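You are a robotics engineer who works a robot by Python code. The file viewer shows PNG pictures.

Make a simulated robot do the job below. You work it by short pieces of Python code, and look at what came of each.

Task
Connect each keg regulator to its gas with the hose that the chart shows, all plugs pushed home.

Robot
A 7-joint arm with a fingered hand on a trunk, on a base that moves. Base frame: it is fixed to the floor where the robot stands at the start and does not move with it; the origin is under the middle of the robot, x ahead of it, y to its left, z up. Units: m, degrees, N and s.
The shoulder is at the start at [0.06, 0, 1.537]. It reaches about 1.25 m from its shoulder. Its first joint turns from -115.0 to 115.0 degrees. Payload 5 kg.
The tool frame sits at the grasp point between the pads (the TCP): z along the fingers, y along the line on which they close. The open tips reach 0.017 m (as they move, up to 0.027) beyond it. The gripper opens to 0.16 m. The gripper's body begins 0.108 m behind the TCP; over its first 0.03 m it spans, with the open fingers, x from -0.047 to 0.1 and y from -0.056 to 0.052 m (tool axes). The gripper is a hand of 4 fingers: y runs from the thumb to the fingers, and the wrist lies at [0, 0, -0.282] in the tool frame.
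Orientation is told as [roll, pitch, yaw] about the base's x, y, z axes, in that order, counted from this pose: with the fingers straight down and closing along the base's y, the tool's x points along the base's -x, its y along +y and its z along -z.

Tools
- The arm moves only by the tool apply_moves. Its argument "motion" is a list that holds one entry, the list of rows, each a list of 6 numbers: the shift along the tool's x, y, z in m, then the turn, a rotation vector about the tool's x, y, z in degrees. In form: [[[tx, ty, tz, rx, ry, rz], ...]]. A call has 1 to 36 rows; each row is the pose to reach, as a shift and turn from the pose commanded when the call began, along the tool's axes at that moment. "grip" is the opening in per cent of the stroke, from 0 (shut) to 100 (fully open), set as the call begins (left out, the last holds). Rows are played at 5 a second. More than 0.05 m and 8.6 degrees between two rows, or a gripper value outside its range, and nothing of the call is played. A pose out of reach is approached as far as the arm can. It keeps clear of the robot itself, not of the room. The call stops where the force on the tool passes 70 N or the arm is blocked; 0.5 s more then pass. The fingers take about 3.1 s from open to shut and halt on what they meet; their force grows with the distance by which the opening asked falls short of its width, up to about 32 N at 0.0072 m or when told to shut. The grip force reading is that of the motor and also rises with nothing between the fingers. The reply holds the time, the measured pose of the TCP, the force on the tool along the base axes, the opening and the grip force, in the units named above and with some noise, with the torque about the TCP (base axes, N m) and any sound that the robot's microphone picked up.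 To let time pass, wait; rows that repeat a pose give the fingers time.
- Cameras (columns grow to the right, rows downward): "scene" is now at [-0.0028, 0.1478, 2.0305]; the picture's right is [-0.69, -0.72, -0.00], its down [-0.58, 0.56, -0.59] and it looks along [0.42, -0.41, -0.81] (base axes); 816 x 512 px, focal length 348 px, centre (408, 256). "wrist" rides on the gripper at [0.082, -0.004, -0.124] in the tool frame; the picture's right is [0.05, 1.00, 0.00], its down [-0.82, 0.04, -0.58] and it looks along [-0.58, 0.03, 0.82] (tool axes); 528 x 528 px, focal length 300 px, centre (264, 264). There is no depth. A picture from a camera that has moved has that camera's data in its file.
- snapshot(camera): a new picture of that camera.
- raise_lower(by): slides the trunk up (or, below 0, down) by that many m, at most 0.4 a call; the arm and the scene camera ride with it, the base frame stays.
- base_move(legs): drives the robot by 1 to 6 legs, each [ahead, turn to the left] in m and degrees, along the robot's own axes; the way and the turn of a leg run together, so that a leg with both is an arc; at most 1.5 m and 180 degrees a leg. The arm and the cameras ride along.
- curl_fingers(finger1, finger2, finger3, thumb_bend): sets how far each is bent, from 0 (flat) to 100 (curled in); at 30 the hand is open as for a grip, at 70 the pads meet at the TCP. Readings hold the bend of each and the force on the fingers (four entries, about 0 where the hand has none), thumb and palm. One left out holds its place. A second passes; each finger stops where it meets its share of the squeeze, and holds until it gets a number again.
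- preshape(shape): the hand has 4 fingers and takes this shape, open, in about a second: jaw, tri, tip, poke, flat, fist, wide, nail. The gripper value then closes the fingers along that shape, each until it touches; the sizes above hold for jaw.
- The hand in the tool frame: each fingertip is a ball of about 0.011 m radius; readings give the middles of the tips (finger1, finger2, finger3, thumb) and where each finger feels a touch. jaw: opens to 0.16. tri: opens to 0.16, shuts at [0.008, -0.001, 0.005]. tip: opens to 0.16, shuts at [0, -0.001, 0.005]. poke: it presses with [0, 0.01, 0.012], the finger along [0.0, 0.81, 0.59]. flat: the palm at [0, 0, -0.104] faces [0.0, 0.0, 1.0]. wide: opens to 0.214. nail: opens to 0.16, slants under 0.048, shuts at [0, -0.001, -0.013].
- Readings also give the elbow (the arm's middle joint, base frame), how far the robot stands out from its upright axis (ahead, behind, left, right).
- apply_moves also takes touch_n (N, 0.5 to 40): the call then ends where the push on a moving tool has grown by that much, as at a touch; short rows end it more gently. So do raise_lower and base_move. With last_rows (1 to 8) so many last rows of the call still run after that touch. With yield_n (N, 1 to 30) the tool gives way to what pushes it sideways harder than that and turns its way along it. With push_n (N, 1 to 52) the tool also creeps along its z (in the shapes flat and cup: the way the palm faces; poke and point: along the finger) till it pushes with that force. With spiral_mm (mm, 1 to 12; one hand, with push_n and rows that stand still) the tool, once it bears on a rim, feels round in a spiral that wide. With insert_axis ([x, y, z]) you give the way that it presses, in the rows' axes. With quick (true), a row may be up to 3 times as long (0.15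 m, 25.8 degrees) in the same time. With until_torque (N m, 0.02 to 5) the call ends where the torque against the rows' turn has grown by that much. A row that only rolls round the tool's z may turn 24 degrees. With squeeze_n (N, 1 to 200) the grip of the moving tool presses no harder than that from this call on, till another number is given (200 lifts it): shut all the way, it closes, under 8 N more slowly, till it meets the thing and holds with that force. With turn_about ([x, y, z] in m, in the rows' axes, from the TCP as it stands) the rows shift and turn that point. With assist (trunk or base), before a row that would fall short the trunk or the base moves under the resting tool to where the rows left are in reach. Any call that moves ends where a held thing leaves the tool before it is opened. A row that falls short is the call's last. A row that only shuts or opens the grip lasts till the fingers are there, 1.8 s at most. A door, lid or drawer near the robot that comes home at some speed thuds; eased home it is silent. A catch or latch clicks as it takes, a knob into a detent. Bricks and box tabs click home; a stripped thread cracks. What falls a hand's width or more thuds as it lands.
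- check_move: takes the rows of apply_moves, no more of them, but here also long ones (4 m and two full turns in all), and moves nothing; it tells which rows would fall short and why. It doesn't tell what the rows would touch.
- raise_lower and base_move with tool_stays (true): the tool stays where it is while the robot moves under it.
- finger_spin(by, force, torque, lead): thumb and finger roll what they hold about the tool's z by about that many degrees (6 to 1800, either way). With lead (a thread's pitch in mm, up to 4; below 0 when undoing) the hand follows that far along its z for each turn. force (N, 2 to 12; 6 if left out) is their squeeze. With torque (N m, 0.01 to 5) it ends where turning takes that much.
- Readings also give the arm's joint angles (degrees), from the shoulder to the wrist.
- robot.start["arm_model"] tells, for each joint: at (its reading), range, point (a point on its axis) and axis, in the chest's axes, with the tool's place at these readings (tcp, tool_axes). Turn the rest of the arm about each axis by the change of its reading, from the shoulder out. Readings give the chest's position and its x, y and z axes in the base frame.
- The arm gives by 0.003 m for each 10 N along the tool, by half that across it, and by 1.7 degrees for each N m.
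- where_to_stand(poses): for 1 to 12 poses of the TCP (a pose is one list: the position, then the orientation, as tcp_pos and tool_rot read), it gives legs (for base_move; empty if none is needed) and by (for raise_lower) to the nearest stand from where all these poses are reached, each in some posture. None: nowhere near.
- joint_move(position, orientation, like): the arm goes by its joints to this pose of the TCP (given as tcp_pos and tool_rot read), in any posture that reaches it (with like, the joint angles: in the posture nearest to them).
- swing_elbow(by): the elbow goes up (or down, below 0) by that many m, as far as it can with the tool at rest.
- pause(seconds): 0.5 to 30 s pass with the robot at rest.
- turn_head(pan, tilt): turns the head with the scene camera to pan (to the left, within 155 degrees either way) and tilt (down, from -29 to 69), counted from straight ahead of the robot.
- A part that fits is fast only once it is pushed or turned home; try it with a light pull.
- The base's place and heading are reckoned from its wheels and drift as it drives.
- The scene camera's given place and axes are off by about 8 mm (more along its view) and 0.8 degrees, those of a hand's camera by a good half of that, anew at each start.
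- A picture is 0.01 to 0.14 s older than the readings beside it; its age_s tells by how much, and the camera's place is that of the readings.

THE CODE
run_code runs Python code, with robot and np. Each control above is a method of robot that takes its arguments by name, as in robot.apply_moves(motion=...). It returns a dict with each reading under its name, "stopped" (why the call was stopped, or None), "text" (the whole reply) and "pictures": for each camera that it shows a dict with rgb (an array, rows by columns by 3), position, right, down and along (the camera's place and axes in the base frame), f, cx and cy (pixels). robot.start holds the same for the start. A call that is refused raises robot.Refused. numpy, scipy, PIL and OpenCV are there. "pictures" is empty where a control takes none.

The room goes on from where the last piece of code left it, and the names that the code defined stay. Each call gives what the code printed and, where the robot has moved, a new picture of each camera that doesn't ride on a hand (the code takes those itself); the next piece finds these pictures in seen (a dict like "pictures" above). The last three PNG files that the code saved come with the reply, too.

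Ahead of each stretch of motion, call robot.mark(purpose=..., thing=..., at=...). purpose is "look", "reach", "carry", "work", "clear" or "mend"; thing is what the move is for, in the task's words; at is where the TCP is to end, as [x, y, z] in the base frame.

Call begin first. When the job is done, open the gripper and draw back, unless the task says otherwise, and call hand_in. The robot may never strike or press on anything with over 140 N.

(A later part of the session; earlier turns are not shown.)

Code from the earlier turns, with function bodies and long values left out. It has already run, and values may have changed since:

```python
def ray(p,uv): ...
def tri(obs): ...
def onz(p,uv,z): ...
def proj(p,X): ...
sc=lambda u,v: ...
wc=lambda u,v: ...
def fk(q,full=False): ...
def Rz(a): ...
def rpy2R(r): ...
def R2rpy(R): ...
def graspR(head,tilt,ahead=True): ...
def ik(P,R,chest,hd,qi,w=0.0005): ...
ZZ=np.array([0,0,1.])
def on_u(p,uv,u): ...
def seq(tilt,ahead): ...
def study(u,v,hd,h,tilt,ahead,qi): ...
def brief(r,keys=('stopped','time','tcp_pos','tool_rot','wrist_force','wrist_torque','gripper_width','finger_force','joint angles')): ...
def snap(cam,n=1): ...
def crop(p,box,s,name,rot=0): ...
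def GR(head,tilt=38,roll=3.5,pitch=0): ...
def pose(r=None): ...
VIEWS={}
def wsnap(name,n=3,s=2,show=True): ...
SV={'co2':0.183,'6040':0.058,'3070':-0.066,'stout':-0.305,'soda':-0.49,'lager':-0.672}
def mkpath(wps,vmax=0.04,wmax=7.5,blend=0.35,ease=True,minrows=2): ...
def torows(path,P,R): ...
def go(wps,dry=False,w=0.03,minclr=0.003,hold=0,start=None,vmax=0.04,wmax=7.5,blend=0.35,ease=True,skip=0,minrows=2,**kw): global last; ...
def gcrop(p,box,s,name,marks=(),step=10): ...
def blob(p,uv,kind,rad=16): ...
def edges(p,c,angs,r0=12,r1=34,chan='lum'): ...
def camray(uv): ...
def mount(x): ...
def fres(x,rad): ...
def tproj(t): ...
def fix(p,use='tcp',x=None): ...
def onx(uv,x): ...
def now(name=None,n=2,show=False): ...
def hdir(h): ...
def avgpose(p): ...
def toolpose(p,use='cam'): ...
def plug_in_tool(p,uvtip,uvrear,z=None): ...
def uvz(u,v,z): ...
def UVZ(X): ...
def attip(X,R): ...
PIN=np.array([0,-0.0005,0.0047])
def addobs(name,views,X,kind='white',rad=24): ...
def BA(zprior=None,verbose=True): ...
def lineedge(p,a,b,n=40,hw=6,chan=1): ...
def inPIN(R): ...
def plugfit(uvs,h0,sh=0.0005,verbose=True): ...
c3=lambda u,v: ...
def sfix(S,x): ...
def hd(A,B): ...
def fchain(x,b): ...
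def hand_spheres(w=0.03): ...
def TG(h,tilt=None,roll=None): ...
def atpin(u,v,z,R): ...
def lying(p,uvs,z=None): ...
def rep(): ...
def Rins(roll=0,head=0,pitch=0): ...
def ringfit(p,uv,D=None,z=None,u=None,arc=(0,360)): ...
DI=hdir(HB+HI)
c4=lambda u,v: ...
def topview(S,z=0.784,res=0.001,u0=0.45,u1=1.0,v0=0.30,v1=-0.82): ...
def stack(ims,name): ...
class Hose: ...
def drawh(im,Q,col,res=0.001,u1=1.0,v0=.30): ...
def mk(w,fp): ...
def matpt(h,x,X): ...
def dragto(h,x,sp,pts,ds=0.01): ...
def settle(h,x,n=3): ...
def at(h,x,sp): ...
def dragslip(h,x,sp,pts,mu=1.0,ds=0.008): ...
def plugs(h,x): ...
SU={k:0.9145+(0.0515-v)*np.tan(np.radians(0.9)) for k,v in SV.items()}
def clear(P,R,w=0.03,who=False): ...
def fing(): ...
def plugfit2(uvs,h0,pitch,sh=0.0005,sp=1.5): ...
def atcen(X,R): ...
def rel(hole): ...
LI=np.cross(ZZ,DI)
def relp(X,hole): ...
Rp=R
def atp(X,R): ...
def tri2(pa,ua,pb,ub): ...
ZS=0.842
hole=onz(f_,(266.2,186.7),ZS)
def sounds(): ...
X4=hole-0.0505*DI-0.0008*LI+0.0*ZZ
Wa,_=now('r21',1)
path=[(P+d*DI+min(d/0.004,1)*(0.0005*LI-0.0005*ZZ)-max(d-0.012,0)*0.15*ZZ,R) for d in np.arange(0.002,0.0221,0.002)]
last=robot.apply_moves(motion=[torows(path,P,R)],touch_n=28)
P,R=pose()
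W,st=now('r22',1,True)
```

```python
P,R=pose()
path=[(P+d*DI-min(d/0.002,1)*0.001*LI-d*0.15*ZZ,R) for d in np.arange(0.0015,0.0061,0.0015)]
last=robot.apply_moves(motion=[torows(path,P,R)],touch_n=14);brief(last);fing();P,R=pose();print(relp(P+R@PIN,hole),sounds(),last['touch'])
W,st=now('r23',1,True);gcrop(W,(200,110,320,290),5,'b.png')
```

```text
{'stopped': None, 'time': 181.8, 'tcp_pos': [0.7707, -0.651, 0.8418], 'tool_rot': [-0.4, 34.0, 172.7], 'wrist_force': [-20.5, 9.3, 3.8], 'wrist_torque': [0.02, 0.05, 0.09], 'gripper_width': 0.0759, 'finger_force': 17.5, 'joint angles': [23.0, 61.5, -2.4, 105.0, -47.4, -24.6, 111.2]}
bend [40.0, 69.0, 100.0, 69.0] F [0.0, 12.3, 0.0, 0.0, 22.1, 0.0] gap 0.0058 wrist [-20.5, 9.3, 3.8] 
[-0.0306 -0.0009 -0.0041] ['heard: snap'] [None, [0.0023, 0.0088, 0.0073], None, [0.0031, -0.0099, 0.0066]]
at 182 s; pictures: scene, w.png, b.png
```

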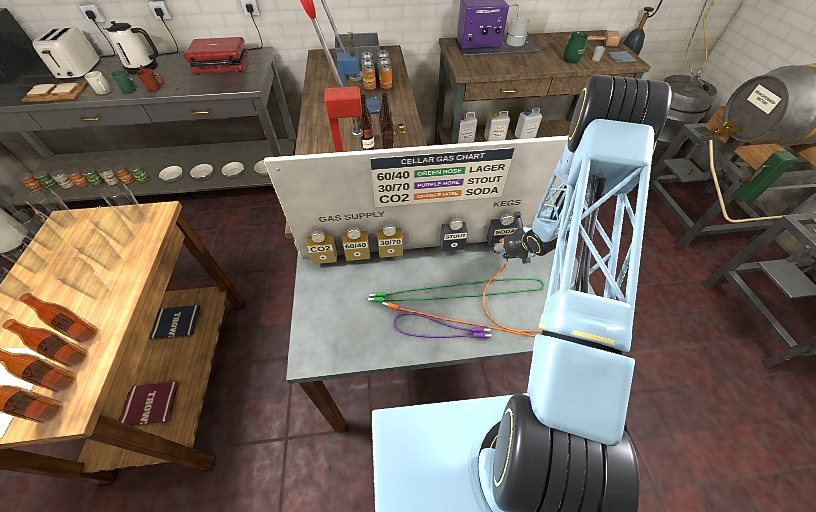

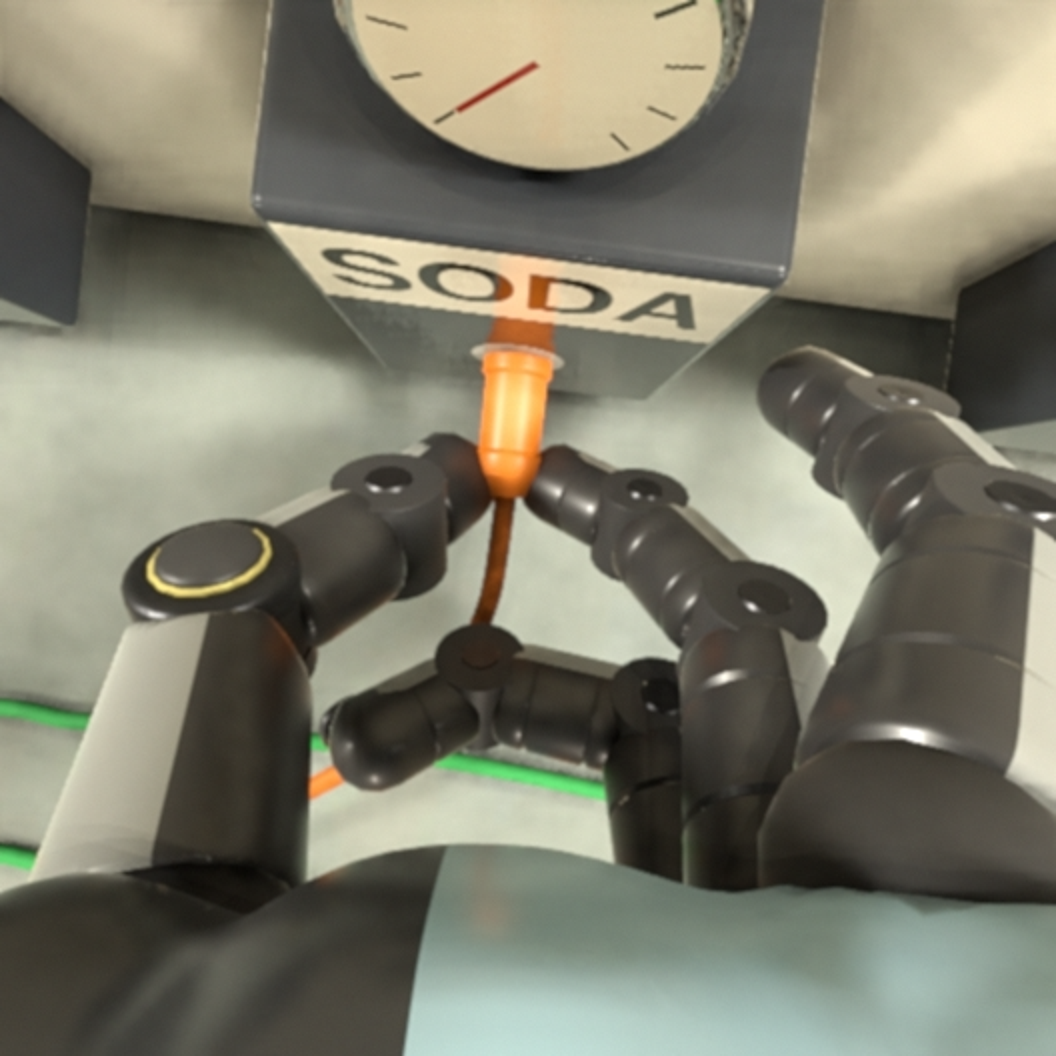

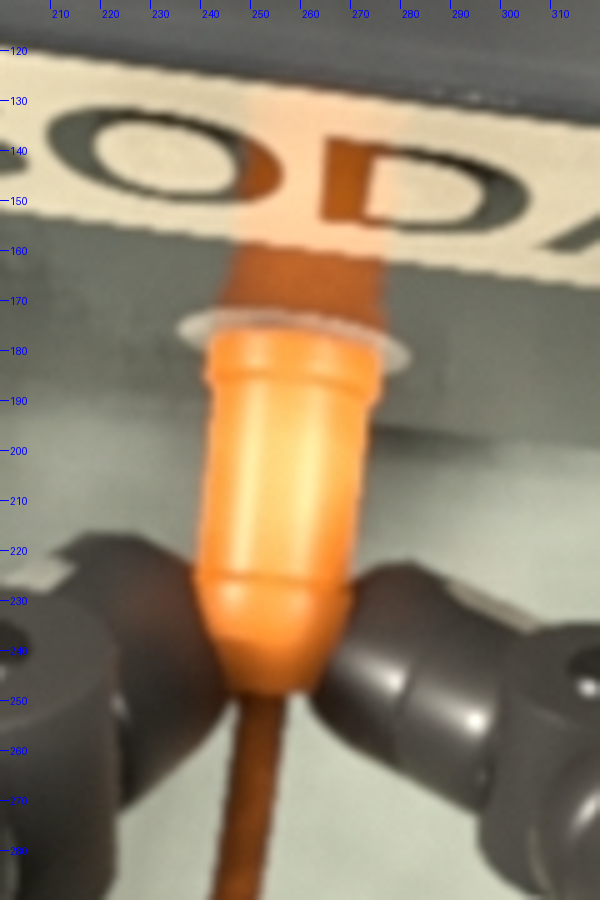

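```python
last=robot.curl_fingers(finger2=64.5,thumb_bend=64.5);fing();P,R=pose();print(relp(P+R@PIN,hole))
X5=hole-0.0225*DI-0.0008*LI
robot.mark(purpose='work',thing='orange hose plug in SODA (light pull)',at=[float(x) for x in atp(X5-0.003*DI,Rp)[0]])
r=go([atp(X5,Rp)],start=(P,R),vmax=0.006,w=0.024,minclr=0.0,ease=False)
last=robot.curl_fingers(finger2=68.5,thumb_bend=68.5);fing();P,R=pose();print(relp(P+R@PIN,hole))
Wa,_=now('r24',1)
last=robot.apply_moves(motion=[torows([(P-d*DI,R) for d in (0.0015,0.003,0.0045)],P,R)],touch_n=6);brief(last);fing();P,R=pose();print(relp(P+R@PIN,hole),sounds())
W,st=now('r25',1);gcrop(Wa,(200,130,320,310),5,'a.png');gcrop(W,(200,130,320,310),5,'b.png')
last=robot.curl_fingers(finger2=62,thumb_bend=62);fing()
```

```text
bend [40.0, 64.0, 100.0, 64.0] F [0.0, 0.0, 0.1, 0.1, 0.0, 0.0] gap 0.0252 wrist [-0.5, -0.1, -0.7] 
[-0.022  -0.0018 -0.0029]
2 rows, clearance {'table': 0.0464, 'board/blocks': 0.0106}
{'stopped': None, 'time': 183.6, 'tcp_pos': [0.7797, -0.6527, 0.8462], 'tool_rot': [-0.2, 34.5, 172.7], 'wrist_force': [0.5, -0.3, 0.5], 'wrist_torque': [-0.02, -0.02, 0.02], 'gripper_width': 0.0846, 'finger_force': 0.0, 'joint angles': [22.8, 61.4, -2.2, 104.3, -47.1, -24.3, 111.5]}
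bend [40.0, 66.0, 100.0, 68.0] F [0.0, 11.7, 0.1, 0.0, 15.5, 0.0] gap 0.0138 wrist [-0.2, 4.2, -0.5] 
[-0.0211  0.0015 -0.0005]
{'stopped': "stopped in row 3: the force on the tool changed by as much as was asked; the commanded pose now lies on the row's line, as far along as the tool got", 'time': 186.0, 'tcp_pos': [0.7807, -0.6508, 0.8449], 'tool_rot': [-0.2, 34.7, 172.7], 'wrist_force': [2.3, 3.5, 0.6], 'wrist_torque': [-0.06, 0.03, -0.03], 'gripper_width': 0.0769, 'finger_force': 13.3, 'joint angles': [22.6, 61.4, -2.2, 104.4, -46.7, -24.4, 111.1]}
bend [40.0, 66.0, 100.0, 67.0] F [0.1, 11.9, 0.0, 0.1, 15.1, 0.1] gap 0.0138 wrist [2.3, 3.5, 0.6] 
[-0.0207  0.0011 -0.001 ] []
bend [40.0, 62.0, 100.0, 61.0] F [0.0, 0.0, 0.1, 0.1, 0.0, 0.0] gap 0.0347 wrist [0.1, -0.6, -0.2]
at 187 s; pictures: scene, a.png, b.png
```

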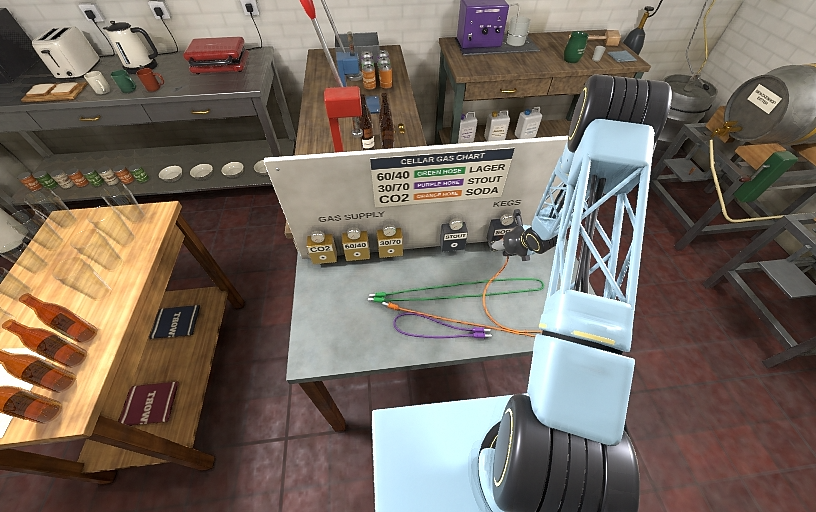

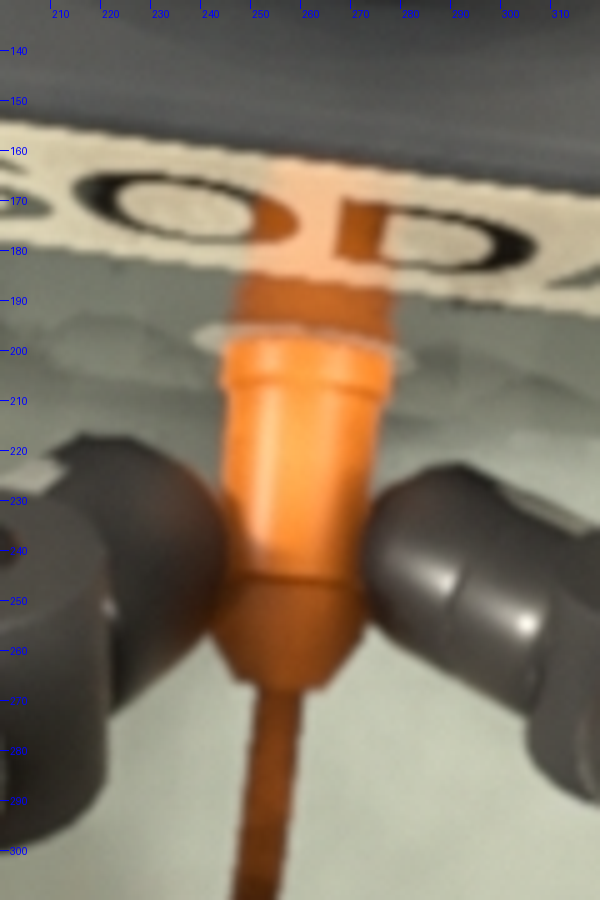

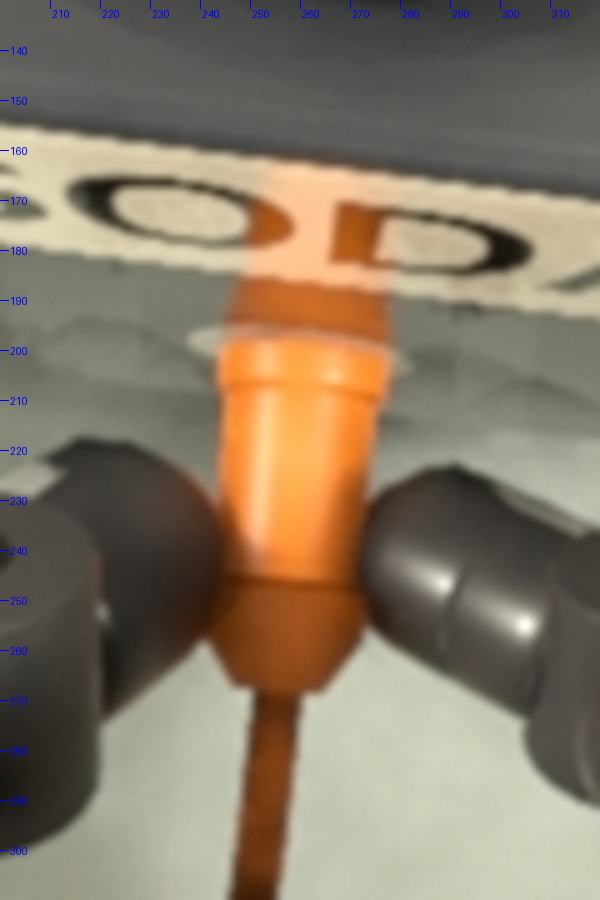

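```python
W6=VIEWS['r6'];gcrop(W6,(90,50,270,260),5,'a.png')
S=snap('scene',3);topview(S).save('b.png')
f_=fix(W6,'avg')
print('far hose',[UVZ(onz(f_,uv,0.785))[:2] for uv in [(200,166),(215,190),(238,220),(280,275),(315,327)]])
print('near hose',[UVZ(onz(f_,uv,0.785))[:2] for uv in [(162,175),(172,197),(186,222),(222,300),(260,385),(278,422)]])
print('orange',[UVZ(onz(f_,uv,0.785))[:2] for uv in [(135,250),(158,360),(162,435)]])
```

```text
far hose [array([ 0.7699, -0.0403]), array([ 0.7707, -0.0566]), array([ 0.7739, -0.0778]), array([ 0.7795, -0.1159]), array([ 0.7824, -0.1498])]
near hose [array([ 0.7488, -0.0348]), array([ 0.7478, -0.0487]), array([ 0.7481, -0.065 ]), array([ 0.7452, -0.1125]), array([ 0.7415, -0.1619]), array([ 0.7407, -0.1832])]
orange [array([ 0.7165, -0.0655]), array([ 0.7004, -0.124 ]), array([ 0.6847, -0.159 ])]
at 187 s; pictures: a.png, b.png
```

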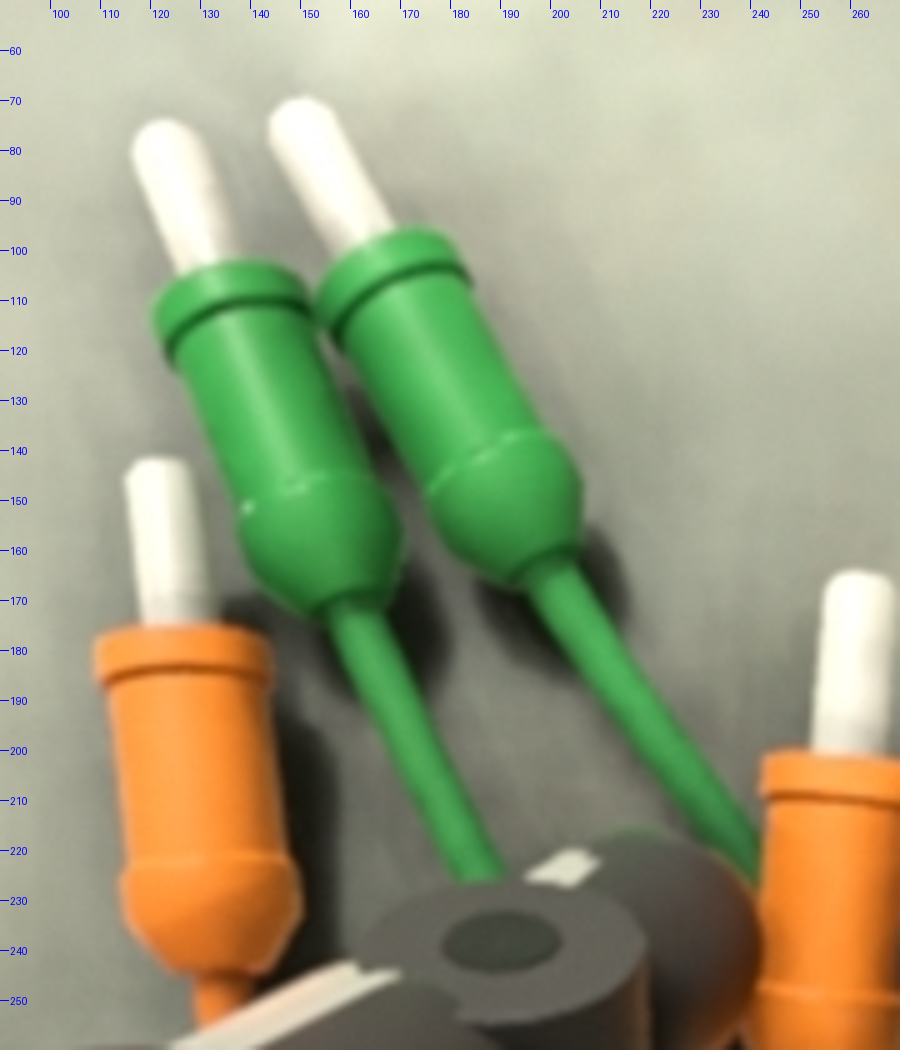

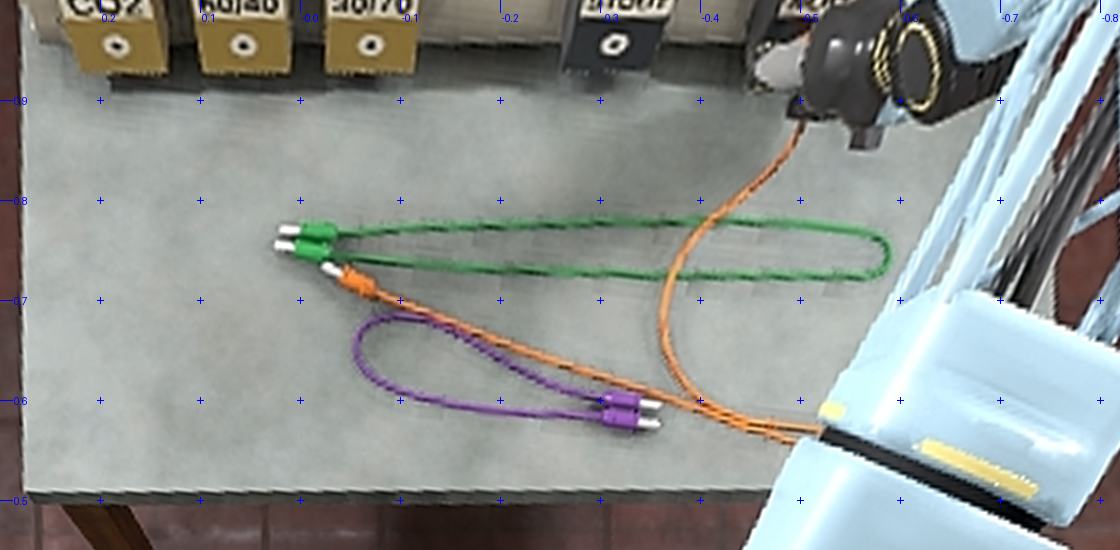

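```python
print(lying(W6,[(148.5,69.5),(168.5,105.5),(198.5,162.5)]));print(lying(W6,[(122,74),(137.5,110.5),(160.5,170)]));print(lying(W6,[(121.5,141.5),(126,183),(134.5,244)]))
for k in SU:SU[k]-=0.0022
SOCK={k:uvz(SU[k],v,ZS) for k,v in SV.items()}
P,R=pose();B1=[40]
robot.mark(purpose='clear',thing='orange hose plug in SODA',at=[float(x) for x in P-0.03*DI+0.04*ZZ])
X=P+R@PIN
wps=[atp(X-0.022*DI+0.022*ZZ,R),atpin(.835,-.43,.895,TG(15,38)),atpin(.80,-.22,.875,TG(68)),atpin(.787,-.085,.828,TG(92))]
robot.mark(purpose='reach',thing='green hose plug',at=[float(x) for x in wps[-1][0]])
r=go(wps,start=(P,R),vmax=0.04,wmax=8,w=0.035,minclr=0.0,squeeze_n=13)
last=robot.curl_fingers(finger1=43.5,finger2=63.5,thumb_bend=63.5);fing();B1=[43.5]
P,R=pose();print(UVZ(P+R@PIN))
W,st=now('g1',2,True)
```

```text
tip [0.7705 0.0175 0.789 ] heading 89.5 len 0.0591
(array([ 0.758 , -0.1391,  0.789 ]), array([0.2116, 0.9774, 0.    ]), np.float64(89.5))
tip [0.7568 0.0225 0.789 ] heading 83.3 len 0.0578
(array([ 0.7457, -0.1314,  0.789 ]), array([0.3151, 0.9491, 0.    ]), np.float64(83.3))
tip [ 0.7395 -0.0113  0.789 ] heading 69.3 len 0.0563
(array([ 0.7219, -0.161 ,  0.789 ]), array([0.5365, 0.8439, 0.    ]), np.float64(69.3))
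15 rows, clearance {'table': 0.0338, 'board/blocks': 0.0106}
{'stopped': None, 'time': 190.6, 'tcp_pos': [0.7516, -0.2455, 0.8337], 'tool_rot': [-1.1, 39.8, -100.2], 'wrist_force': [0.3, -0.1, 0.2], 'wrist_torque': [0.0, 0.04, 0.01], 'gripper_width': 0.0882, 'finger_force': 0.0, 'joint angles': [4.0, 64.7, 1.6, 102.0, -112.2, -41.7, 111.5]}
bend [43.0, 63.0, 100.0, 63.0] F [0.1, 0.0, 0.0, 0.0, 0.0, 0.0] gap 0.0294 wrist [-0.6, 1.3, 0.6] 
[ 0.7853 -0.0851  0.8302]
at 192 s; pictures: scene, w.png
```

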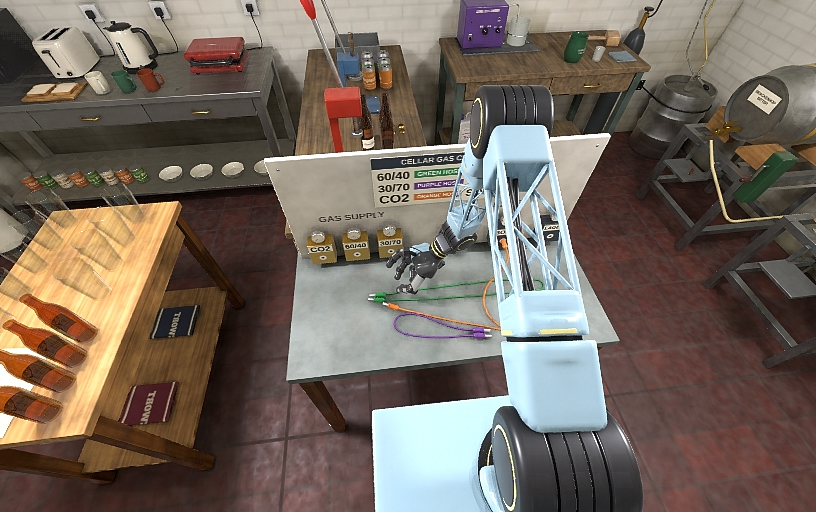

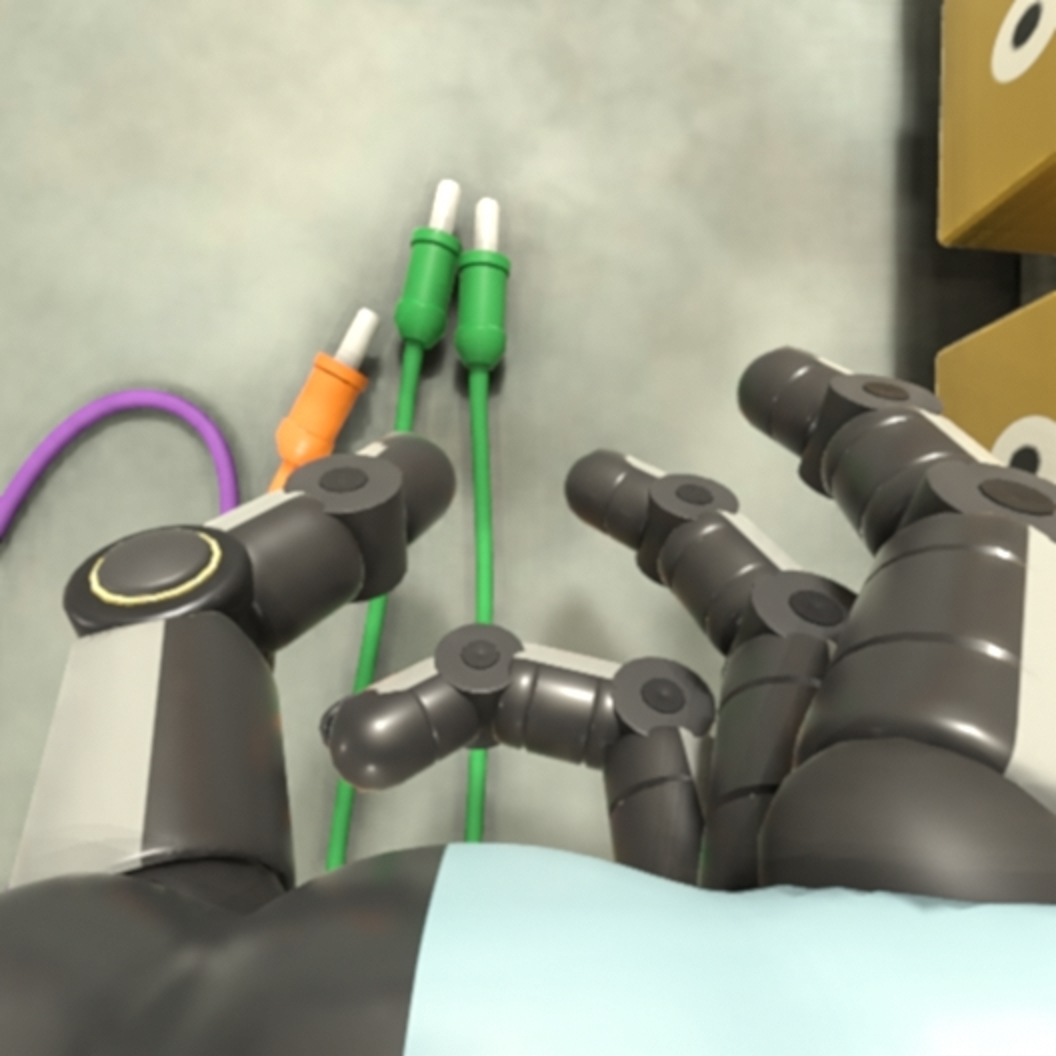

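```python
f_=fix(W,'avg')
far=[UVZ(onz(f_,uv,0.785))[:2] for uv in [(239.5,190),(240,220),(242,260),(242.5,300)]]
near=[UVZ(onz(f_,uv,0.785))[:2] for uv in [(206.5,178),(202,210),(188,305),(183,340)]]
print(far,near,last['fingertips'])
vv=-0.072
uf=np.interp(-vv,[-q[1] for q in far],[q[0] for q in far]);un=np.interp(-vv,[-q[1] for q in near],[q[0] for q in near]);print(uf,un)
u0=(uf+un)/2+0.0285;R0=TG(92,40,0.5)
r=go([atpin(u0,vv,.803,R0),atpin(u0,vv,.7925,R0)],start=(P,R),vmax=0.008,w=0.03,touch_n=2.0,blend=.2);fing()
P,R=pose();q=UVZ(P+R@PIN);print(q)
r=go([atpin(q[0]+0.034,q[1]+0.012,q[2]+0.0003,TG(88,40,0.5))],start=(P,R),vmax=0.008,w=0.03);fing()
P,R=pose();print(UVZ(P+R@PIN))
W,st=now('g2',2,True)
```

```text
[array([ 0.7722, -0.0429]), array([ 0.7744, -0.0634]), array([ 0.7782, -0.0901]), array([ 0.781 , -0.1164])] [array([ 0.7493, -0.0367]), array([ 0.7485, -0.0589]), array([ 0.7458, -0.1226]), array([ 0.745 , -0.1452])] [[0.0301, 0.065, 0.0073], [-0.0008, 0.0248, 0.0058], [-0.0295, -0.0247, -0.0531], [0.0004, -0.0266, 0.0039]]
0.775662955156522 0.7479543588678903
7 rows, clearance {'table': -0.0013, 'board/blocks': 0.0442}
{'stopped': "stopped in row 7: the force on the tool changed by as much as was asked; the commanded pose now lies on the row's line, as far along as the tool got", 'time': 193.9, 'tcp_pos': [0.7594, -0.2328, 0.7987], 'tool_rot': [0.0, 40.1, -99.4], 'wrist_force': [0.0, 1.0, 0.9], 'wrist_torque': [0.02, 0.05, -0.01], 'gripper_width': 0.0813, 'finger_force': 0.4, 'joint angles': [4.3, 68.5, 3.3, 99.4, -110.7, -40.0, 109.3]}
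bend [43.0, 63.0, 100.0, 63.0] F [0.0, 0.0, 0.1, 0.0, 1.3, 0.0] gap 0.0294 wrist [0.0, 1.0, 0.9] 
[ 0.7902 -0.071   0.7951]
7 rows, clearance {'table': 0.0012, 'board/blocks': 0.0095}
{'stopped': None, 'time': 195.8, 'tcp_pos': [0.795, -0.2289, 0.7995], 'tool_rot': [1.0, 40.1, -103.3], 'wrist_force': [-0.1, 0.1, 0.2], 'wrist_torque': [0.04, -0.02, 0.0], 'gripper_width': 0.0816, 'finger_force': 0.2, 'joint angles': [3.5, 68.9, 3.8, 97.1, -107.4, -38.4, 111.6]}
bend [43.0, 63.0, 100.0, 63.0] F [0.1, 0.1, 0.0, 0.0, 0.9, 0.0] gap 0.0294 wrist [-0.1, 0.1, 0.2] 
[ 0.8246 -0.0599  0.7959]
at 196 s; pictures: scene, w.png
```

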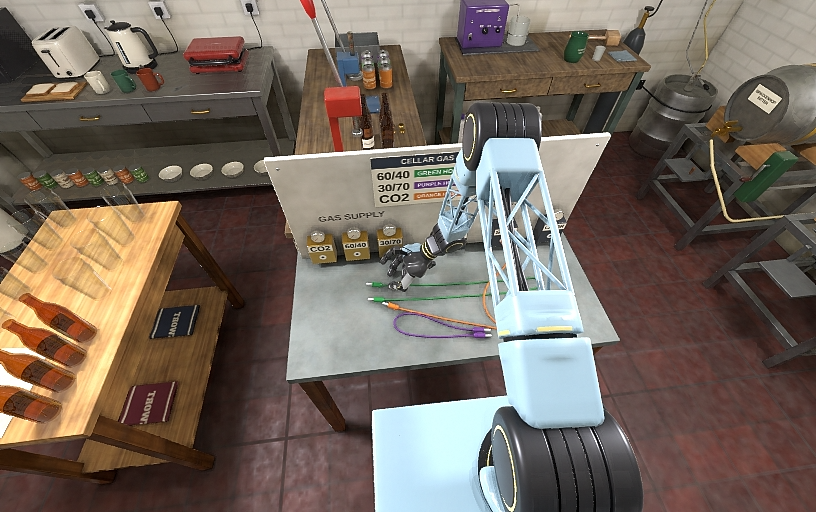

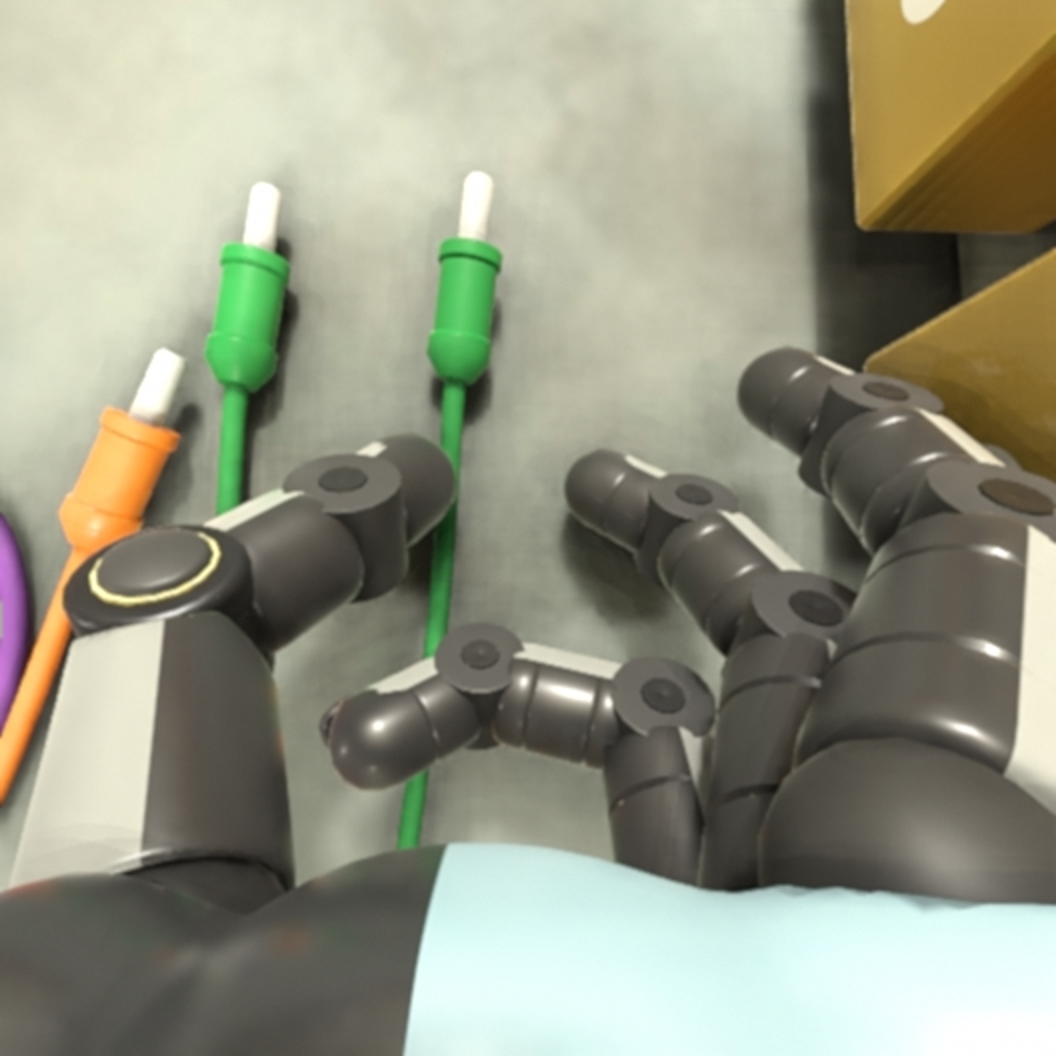

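```python
T,d,h=lying(W,[(239.5,85.5),(235,125),(228.5,191)])
c=UVZ(T-0.0385*d);print(c)
R0=TG(h)
q=UVZ(P+R@PIN)
wps=[atpin(c[0]-0.002,q[1]+0.008,.7985,R0),atpin(c[0]-0.001,c[1],.7985,R0)]
robot.mark(purpose='reach',thing='green hose plug',at=[float(x) for x in wps[-1][0]])
r=go(wps,start=(P,R),vmax=0.012,w=0.03);fing()
P,R=pose();print(UVZ(P+R@PIN))
W,st=now('g3',2,True);gcrop(W,(200,140,320,300),5,'a.png')
```

```text
tip [0.8157 0.0276 0.789 ] heading 85.2 len 0.0594
[ 0.8125 -0.0107  0.789 ]
7 rows, clearance {'table': 0.0029, 'board/blocks': 0.0133}
{'stopped': None, 'time': 197.5, 'tcp_pos': [0.7931, -0.1784, 0.8004], 'tool_rot': [-0.5, 40.0, -106.6], 'wrist_force': [0.4, 0.1, -0.4], 'wrist_torque': [-0.01, 0.02, 0.05], 'gripper_width': 0.0811, 'finger_force': 0.1, 'joint angles': [1.6, 68.7, 7.1, 99.0, -103.0, -34.3, 112.0]}
bend [43.0, 63.0, 100.0, 63.0] F [0.0, 0.0, 0.1, 0.1, 0.0, 0.0] gap 0.0283 wrist [0.4, 0.1, -0.4] 
[ 0.8125 -0.0108  0.7968]
at 198 s; pictures: scene, w.png, a.png
```

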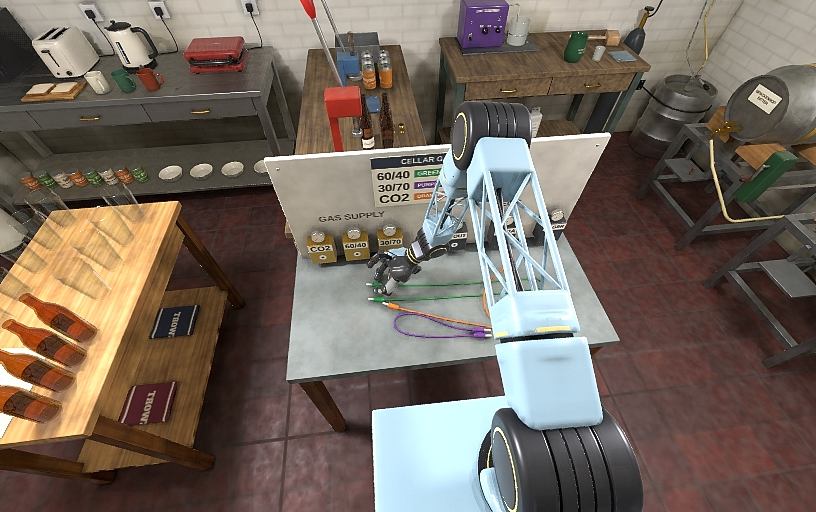

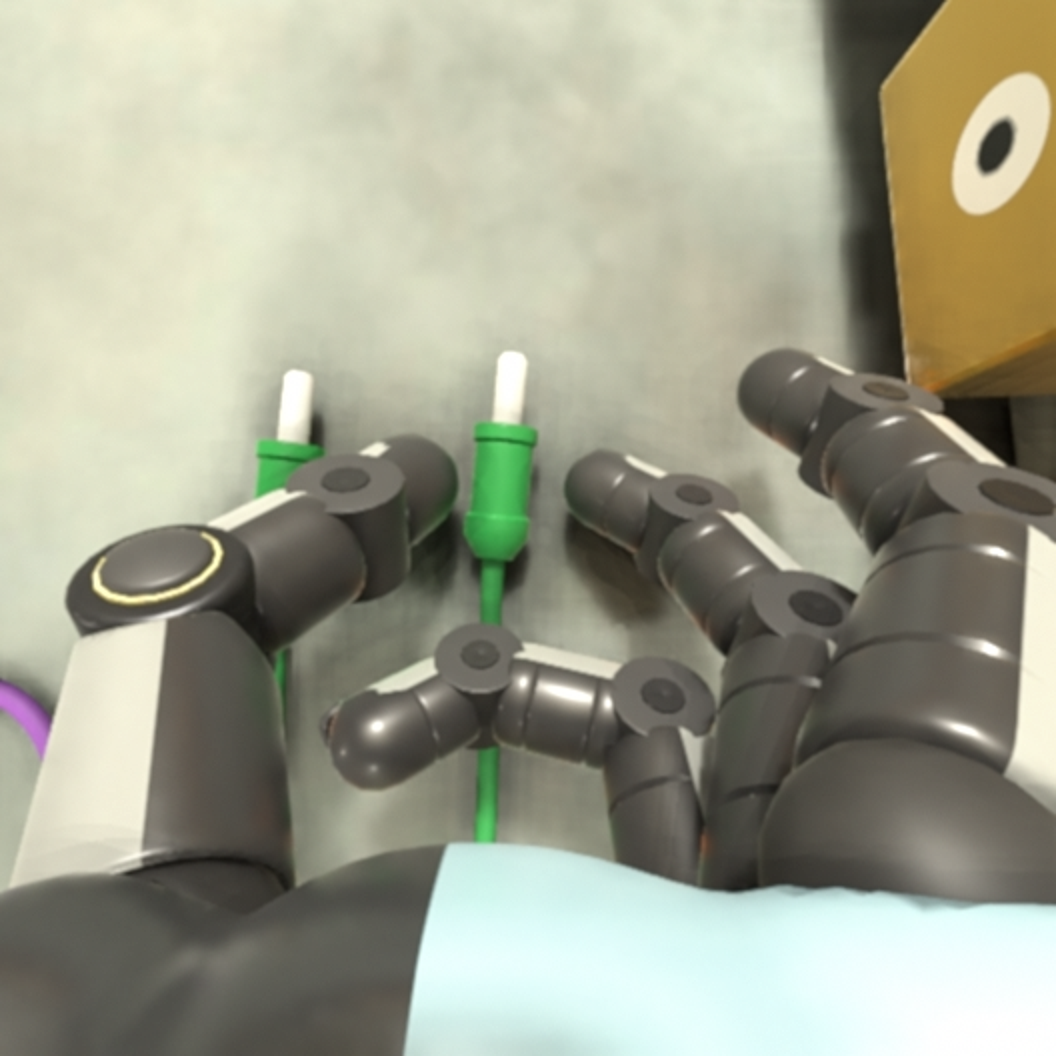

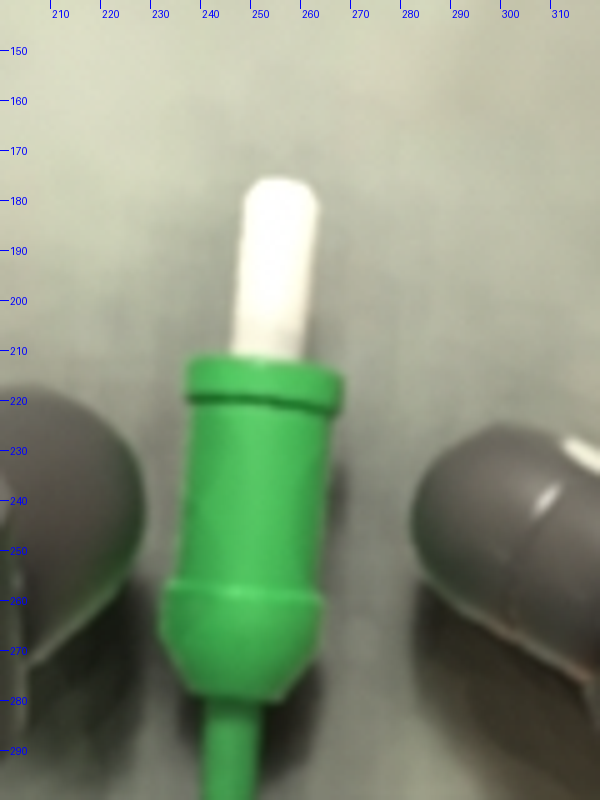

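```python
print([j['range'] for j in robot.start['arm_model']['joints']] if 'joints' in robot.start['arm_model'] else robot.start['arm_model'].keys())
q=UVZ(P+R@PIN);R0=TG(85.2)
R1=TG(117);up=(0.7462,-0.115)
wps=[atpin(.805,-.03,.812,TG(92)),atpin(.765,-.10,.813,TG(112)),atpin(up[0],up[1],.811,R1)]
go(wps,start=(P,R),vmax=0.03,w=0.016,dry=True)
r=go([atpin(q[0]-0.0022,q[1]-0.0008,.7965,R0),atpin(q[0]-0.0022,q[1]-0.0008,.7925,R0)],start=(P,R),vmax=0.003,w=0.03,touch_n=2.0,blend=.2,ease=False)
P,R=pose();print(UVZ(P+R@PIN));fing()
last=robot.curl_fingers(finger2=68.5,thumb_bend=68.5);fing()
W,st=now('g4',1);gcrop(W,(200,140,320,300),5,'a.png')
if min(last['finger forces'][1],last['finger forces'][4])>1.5:
    robot.mark(purpose='work',thing='green hose plug',at=[float(x) for x in atpin(up[0],up[1],.796,R1)[0]])
    r=go(wps,start=(P,R),vmax=0.03,wmax=7.5,w=0.016,minclr=0.001);fing()
    P,R=pose();print(UVZ(P+R@PIN))
    r=go([atpin(up[0],up[1],.7935,R1)],start=(P,R),vmax=0.005,w=0.016,touch_n=14,ease=False);fing()
    P,R=pose();print(UVZ(P+R@PIN))
    W,st=now('g5',1,True);gcrop(W,(200,140,320,300),5,'b.png')
```

```text
dict_keys(['at', 'range', 'point', 'axis', 'slides', 'tcp', 'tool_axes'])
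7 rows, clearance {'table': 0.0099, 'board/blocks': 0.0268}
every row is in reach
fingertips at the last pose, as now bent (base frame): [[0.764, -0.222, 0.83], [0.731, -0.256, 0.812], [0.699, -0.327, 0.838], [0.682, -0.27, 0.814]]
3 rows, clearance {'table': -0.0017, 'board/blocks': 0.0234}
{'stopped': "stopped in row 3: the force on the tool changed by as much as was asked; the commanded pose now lies on the row's line, as far along as the tool got", 'time': 198.8, 'tcp_pos': [0.7899, -0.1786, 0.7983], 'tool_rot': [-0.6, 40.0, -107.0], 'wrist_force': [0.1, -0.8, 0.8], 'wrist_torque': [0.02, 0.02, 0.01], 'gripper_width': 0.0821, 'finger_force': 0.2, 'joint angles': [1.9, 68.7, 7.3, 99.5, -102.2, -33.9, 111.2]}
[ 0.8094 -0.0117  0.7947]
bend [43.0, 63.0, 100.0, 62.0] F [0.0, 0.0, 0.1, 0.0, 0.8, 0.0] gap 0.0299 wrist [0.1, -0.8, 0.8] 
bend [43.0, 67.0, 100.0, 66.0] F [0.0, 0.1, 0.0, 0.0, 3.8, 0.1] gap 0.0189 wrist [-1.5, 0.3, 3.0]
at 200 s; pictures: scene, a.png
```

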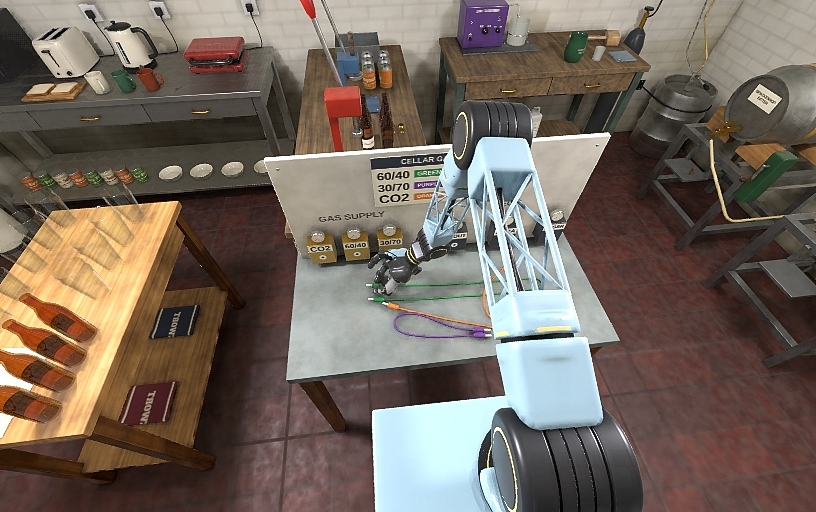

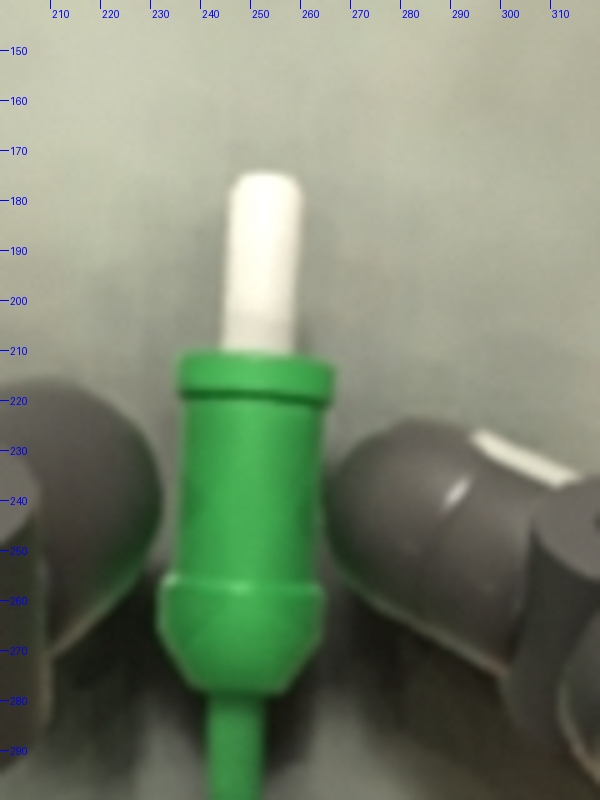

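```python
P,R=pose()
last=robot.apply_moves(motion=[torows([(P+0.0015*ZZ,R)]*2,P,R)]);fing()
if min(last['finger forces'][1],last['finger forces'][4])<1.5:
    last=robot.curl_fingers(finger2=68.5,thumb_bend=68.5);fing()
P,R=pose();print(UVZ(P+R@PIN))
W,st=now('g4',1);gcrop(W,(200,140,320,300),5,'a.png')
def held():return min(last['finger forces'][1],last['finger forces'][4])>1.5 and last['fingertips'][1][1]-last['fingertips'][3][1]-.022<0.016
if held():
    robot.mark(purpose='work',thing='green hose plug',at=[float(x) for x in atpin(up[0],up[1],.796,R1)[0]])
    r=go(wps,start=(P,R),vmax=0.03,wmax=7.5,w=0.016,minclr=0.001);fing()
    P,R=pose();print(UVZ(P+R@PIN))
    r=go([atpin(up[0],up[1],.7935,R1)],start=(P,R),vmax=0.005,w=0.016,touch_n=14,ease=False);fing()
    P,R=pose();print(UVZ(P+R@PIN))
    W,st=now('g5',1,True);gcrop(W,(200,140,320,300),5,'b.png')
```

```text
bend [43.0, 68.0, 100.0, 66.0] F [0.0, 0.1, 0.1, 0.1, 0.0, 0.1] gap 0.0181 wrist [-0.4, 0.2, -0.4] 
bend [43.0, 65.0, 100.0, 68.0] F [0.0, 6.2, 0.0, 0.1, 5.4, 0.0] gap 0.0118 wrist [1.0, -0.3, 0.4] 
[ 0.8097 -0.01    0.7973]
7 rows, clearance {'table': 0.0098, 'board/blocks': 0.0281}
{'stopped': None, 'time': 203.2, 'tcp_pos': [0.7077, -0.2678, 0.8169], 'tool_rot': [-0.6, 40.1, -75.3], 'wrist_force': [-0.5, 0.0, -0.3], 'wrist_torque': [0.05, 0.02, 0.02], 'gripper_width': 0.0699, 'finger_force': 5.3, 'joint angles': [0.4, 67.8, -4.1, 95.5, -130.0, -53.0, 106.7]}
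bend [43.0, 65.0, 100.0, 68.0] F [0.1, 6.0, 0.0, 0.0, 5.2, 0.1] gap 0.0118 wrist [-0.5, 0.0, -0.3] 
[ 0.7455 -0.1163  0.8133]
4 rows, clearance {'table': -0.0007, 'board/blocks': 0.0367}
{'stopped': None, 'time': 204.8, 'tcp_pos': [0.7101, -0.2679, 0.7998], 'tool_rot': [-0.6, 40.2, -75.2], 'wrist_force': [0.4, -0.5, 9.0], 'wrist_torque': [-0.01, -0.04, -0.04], 'gripper_width': 0.0695, 'finger_force': 8.2, 'joint angles': [0.7, 70.0, -3.7, 93.5, -130.2, -52.7, 106.7]}
bend [43.0, 65.0, 100.0, 68.0] F [0.0, 10.6, 0.0, 0.0, 6.1, 0.1] gap 0.0123 wrist [0.4, -0.5, 9.0] 
[ 0.7478 -0.1159  0.7962]
at 205 s; pictures: scene, a.png, w.png, b.png
```

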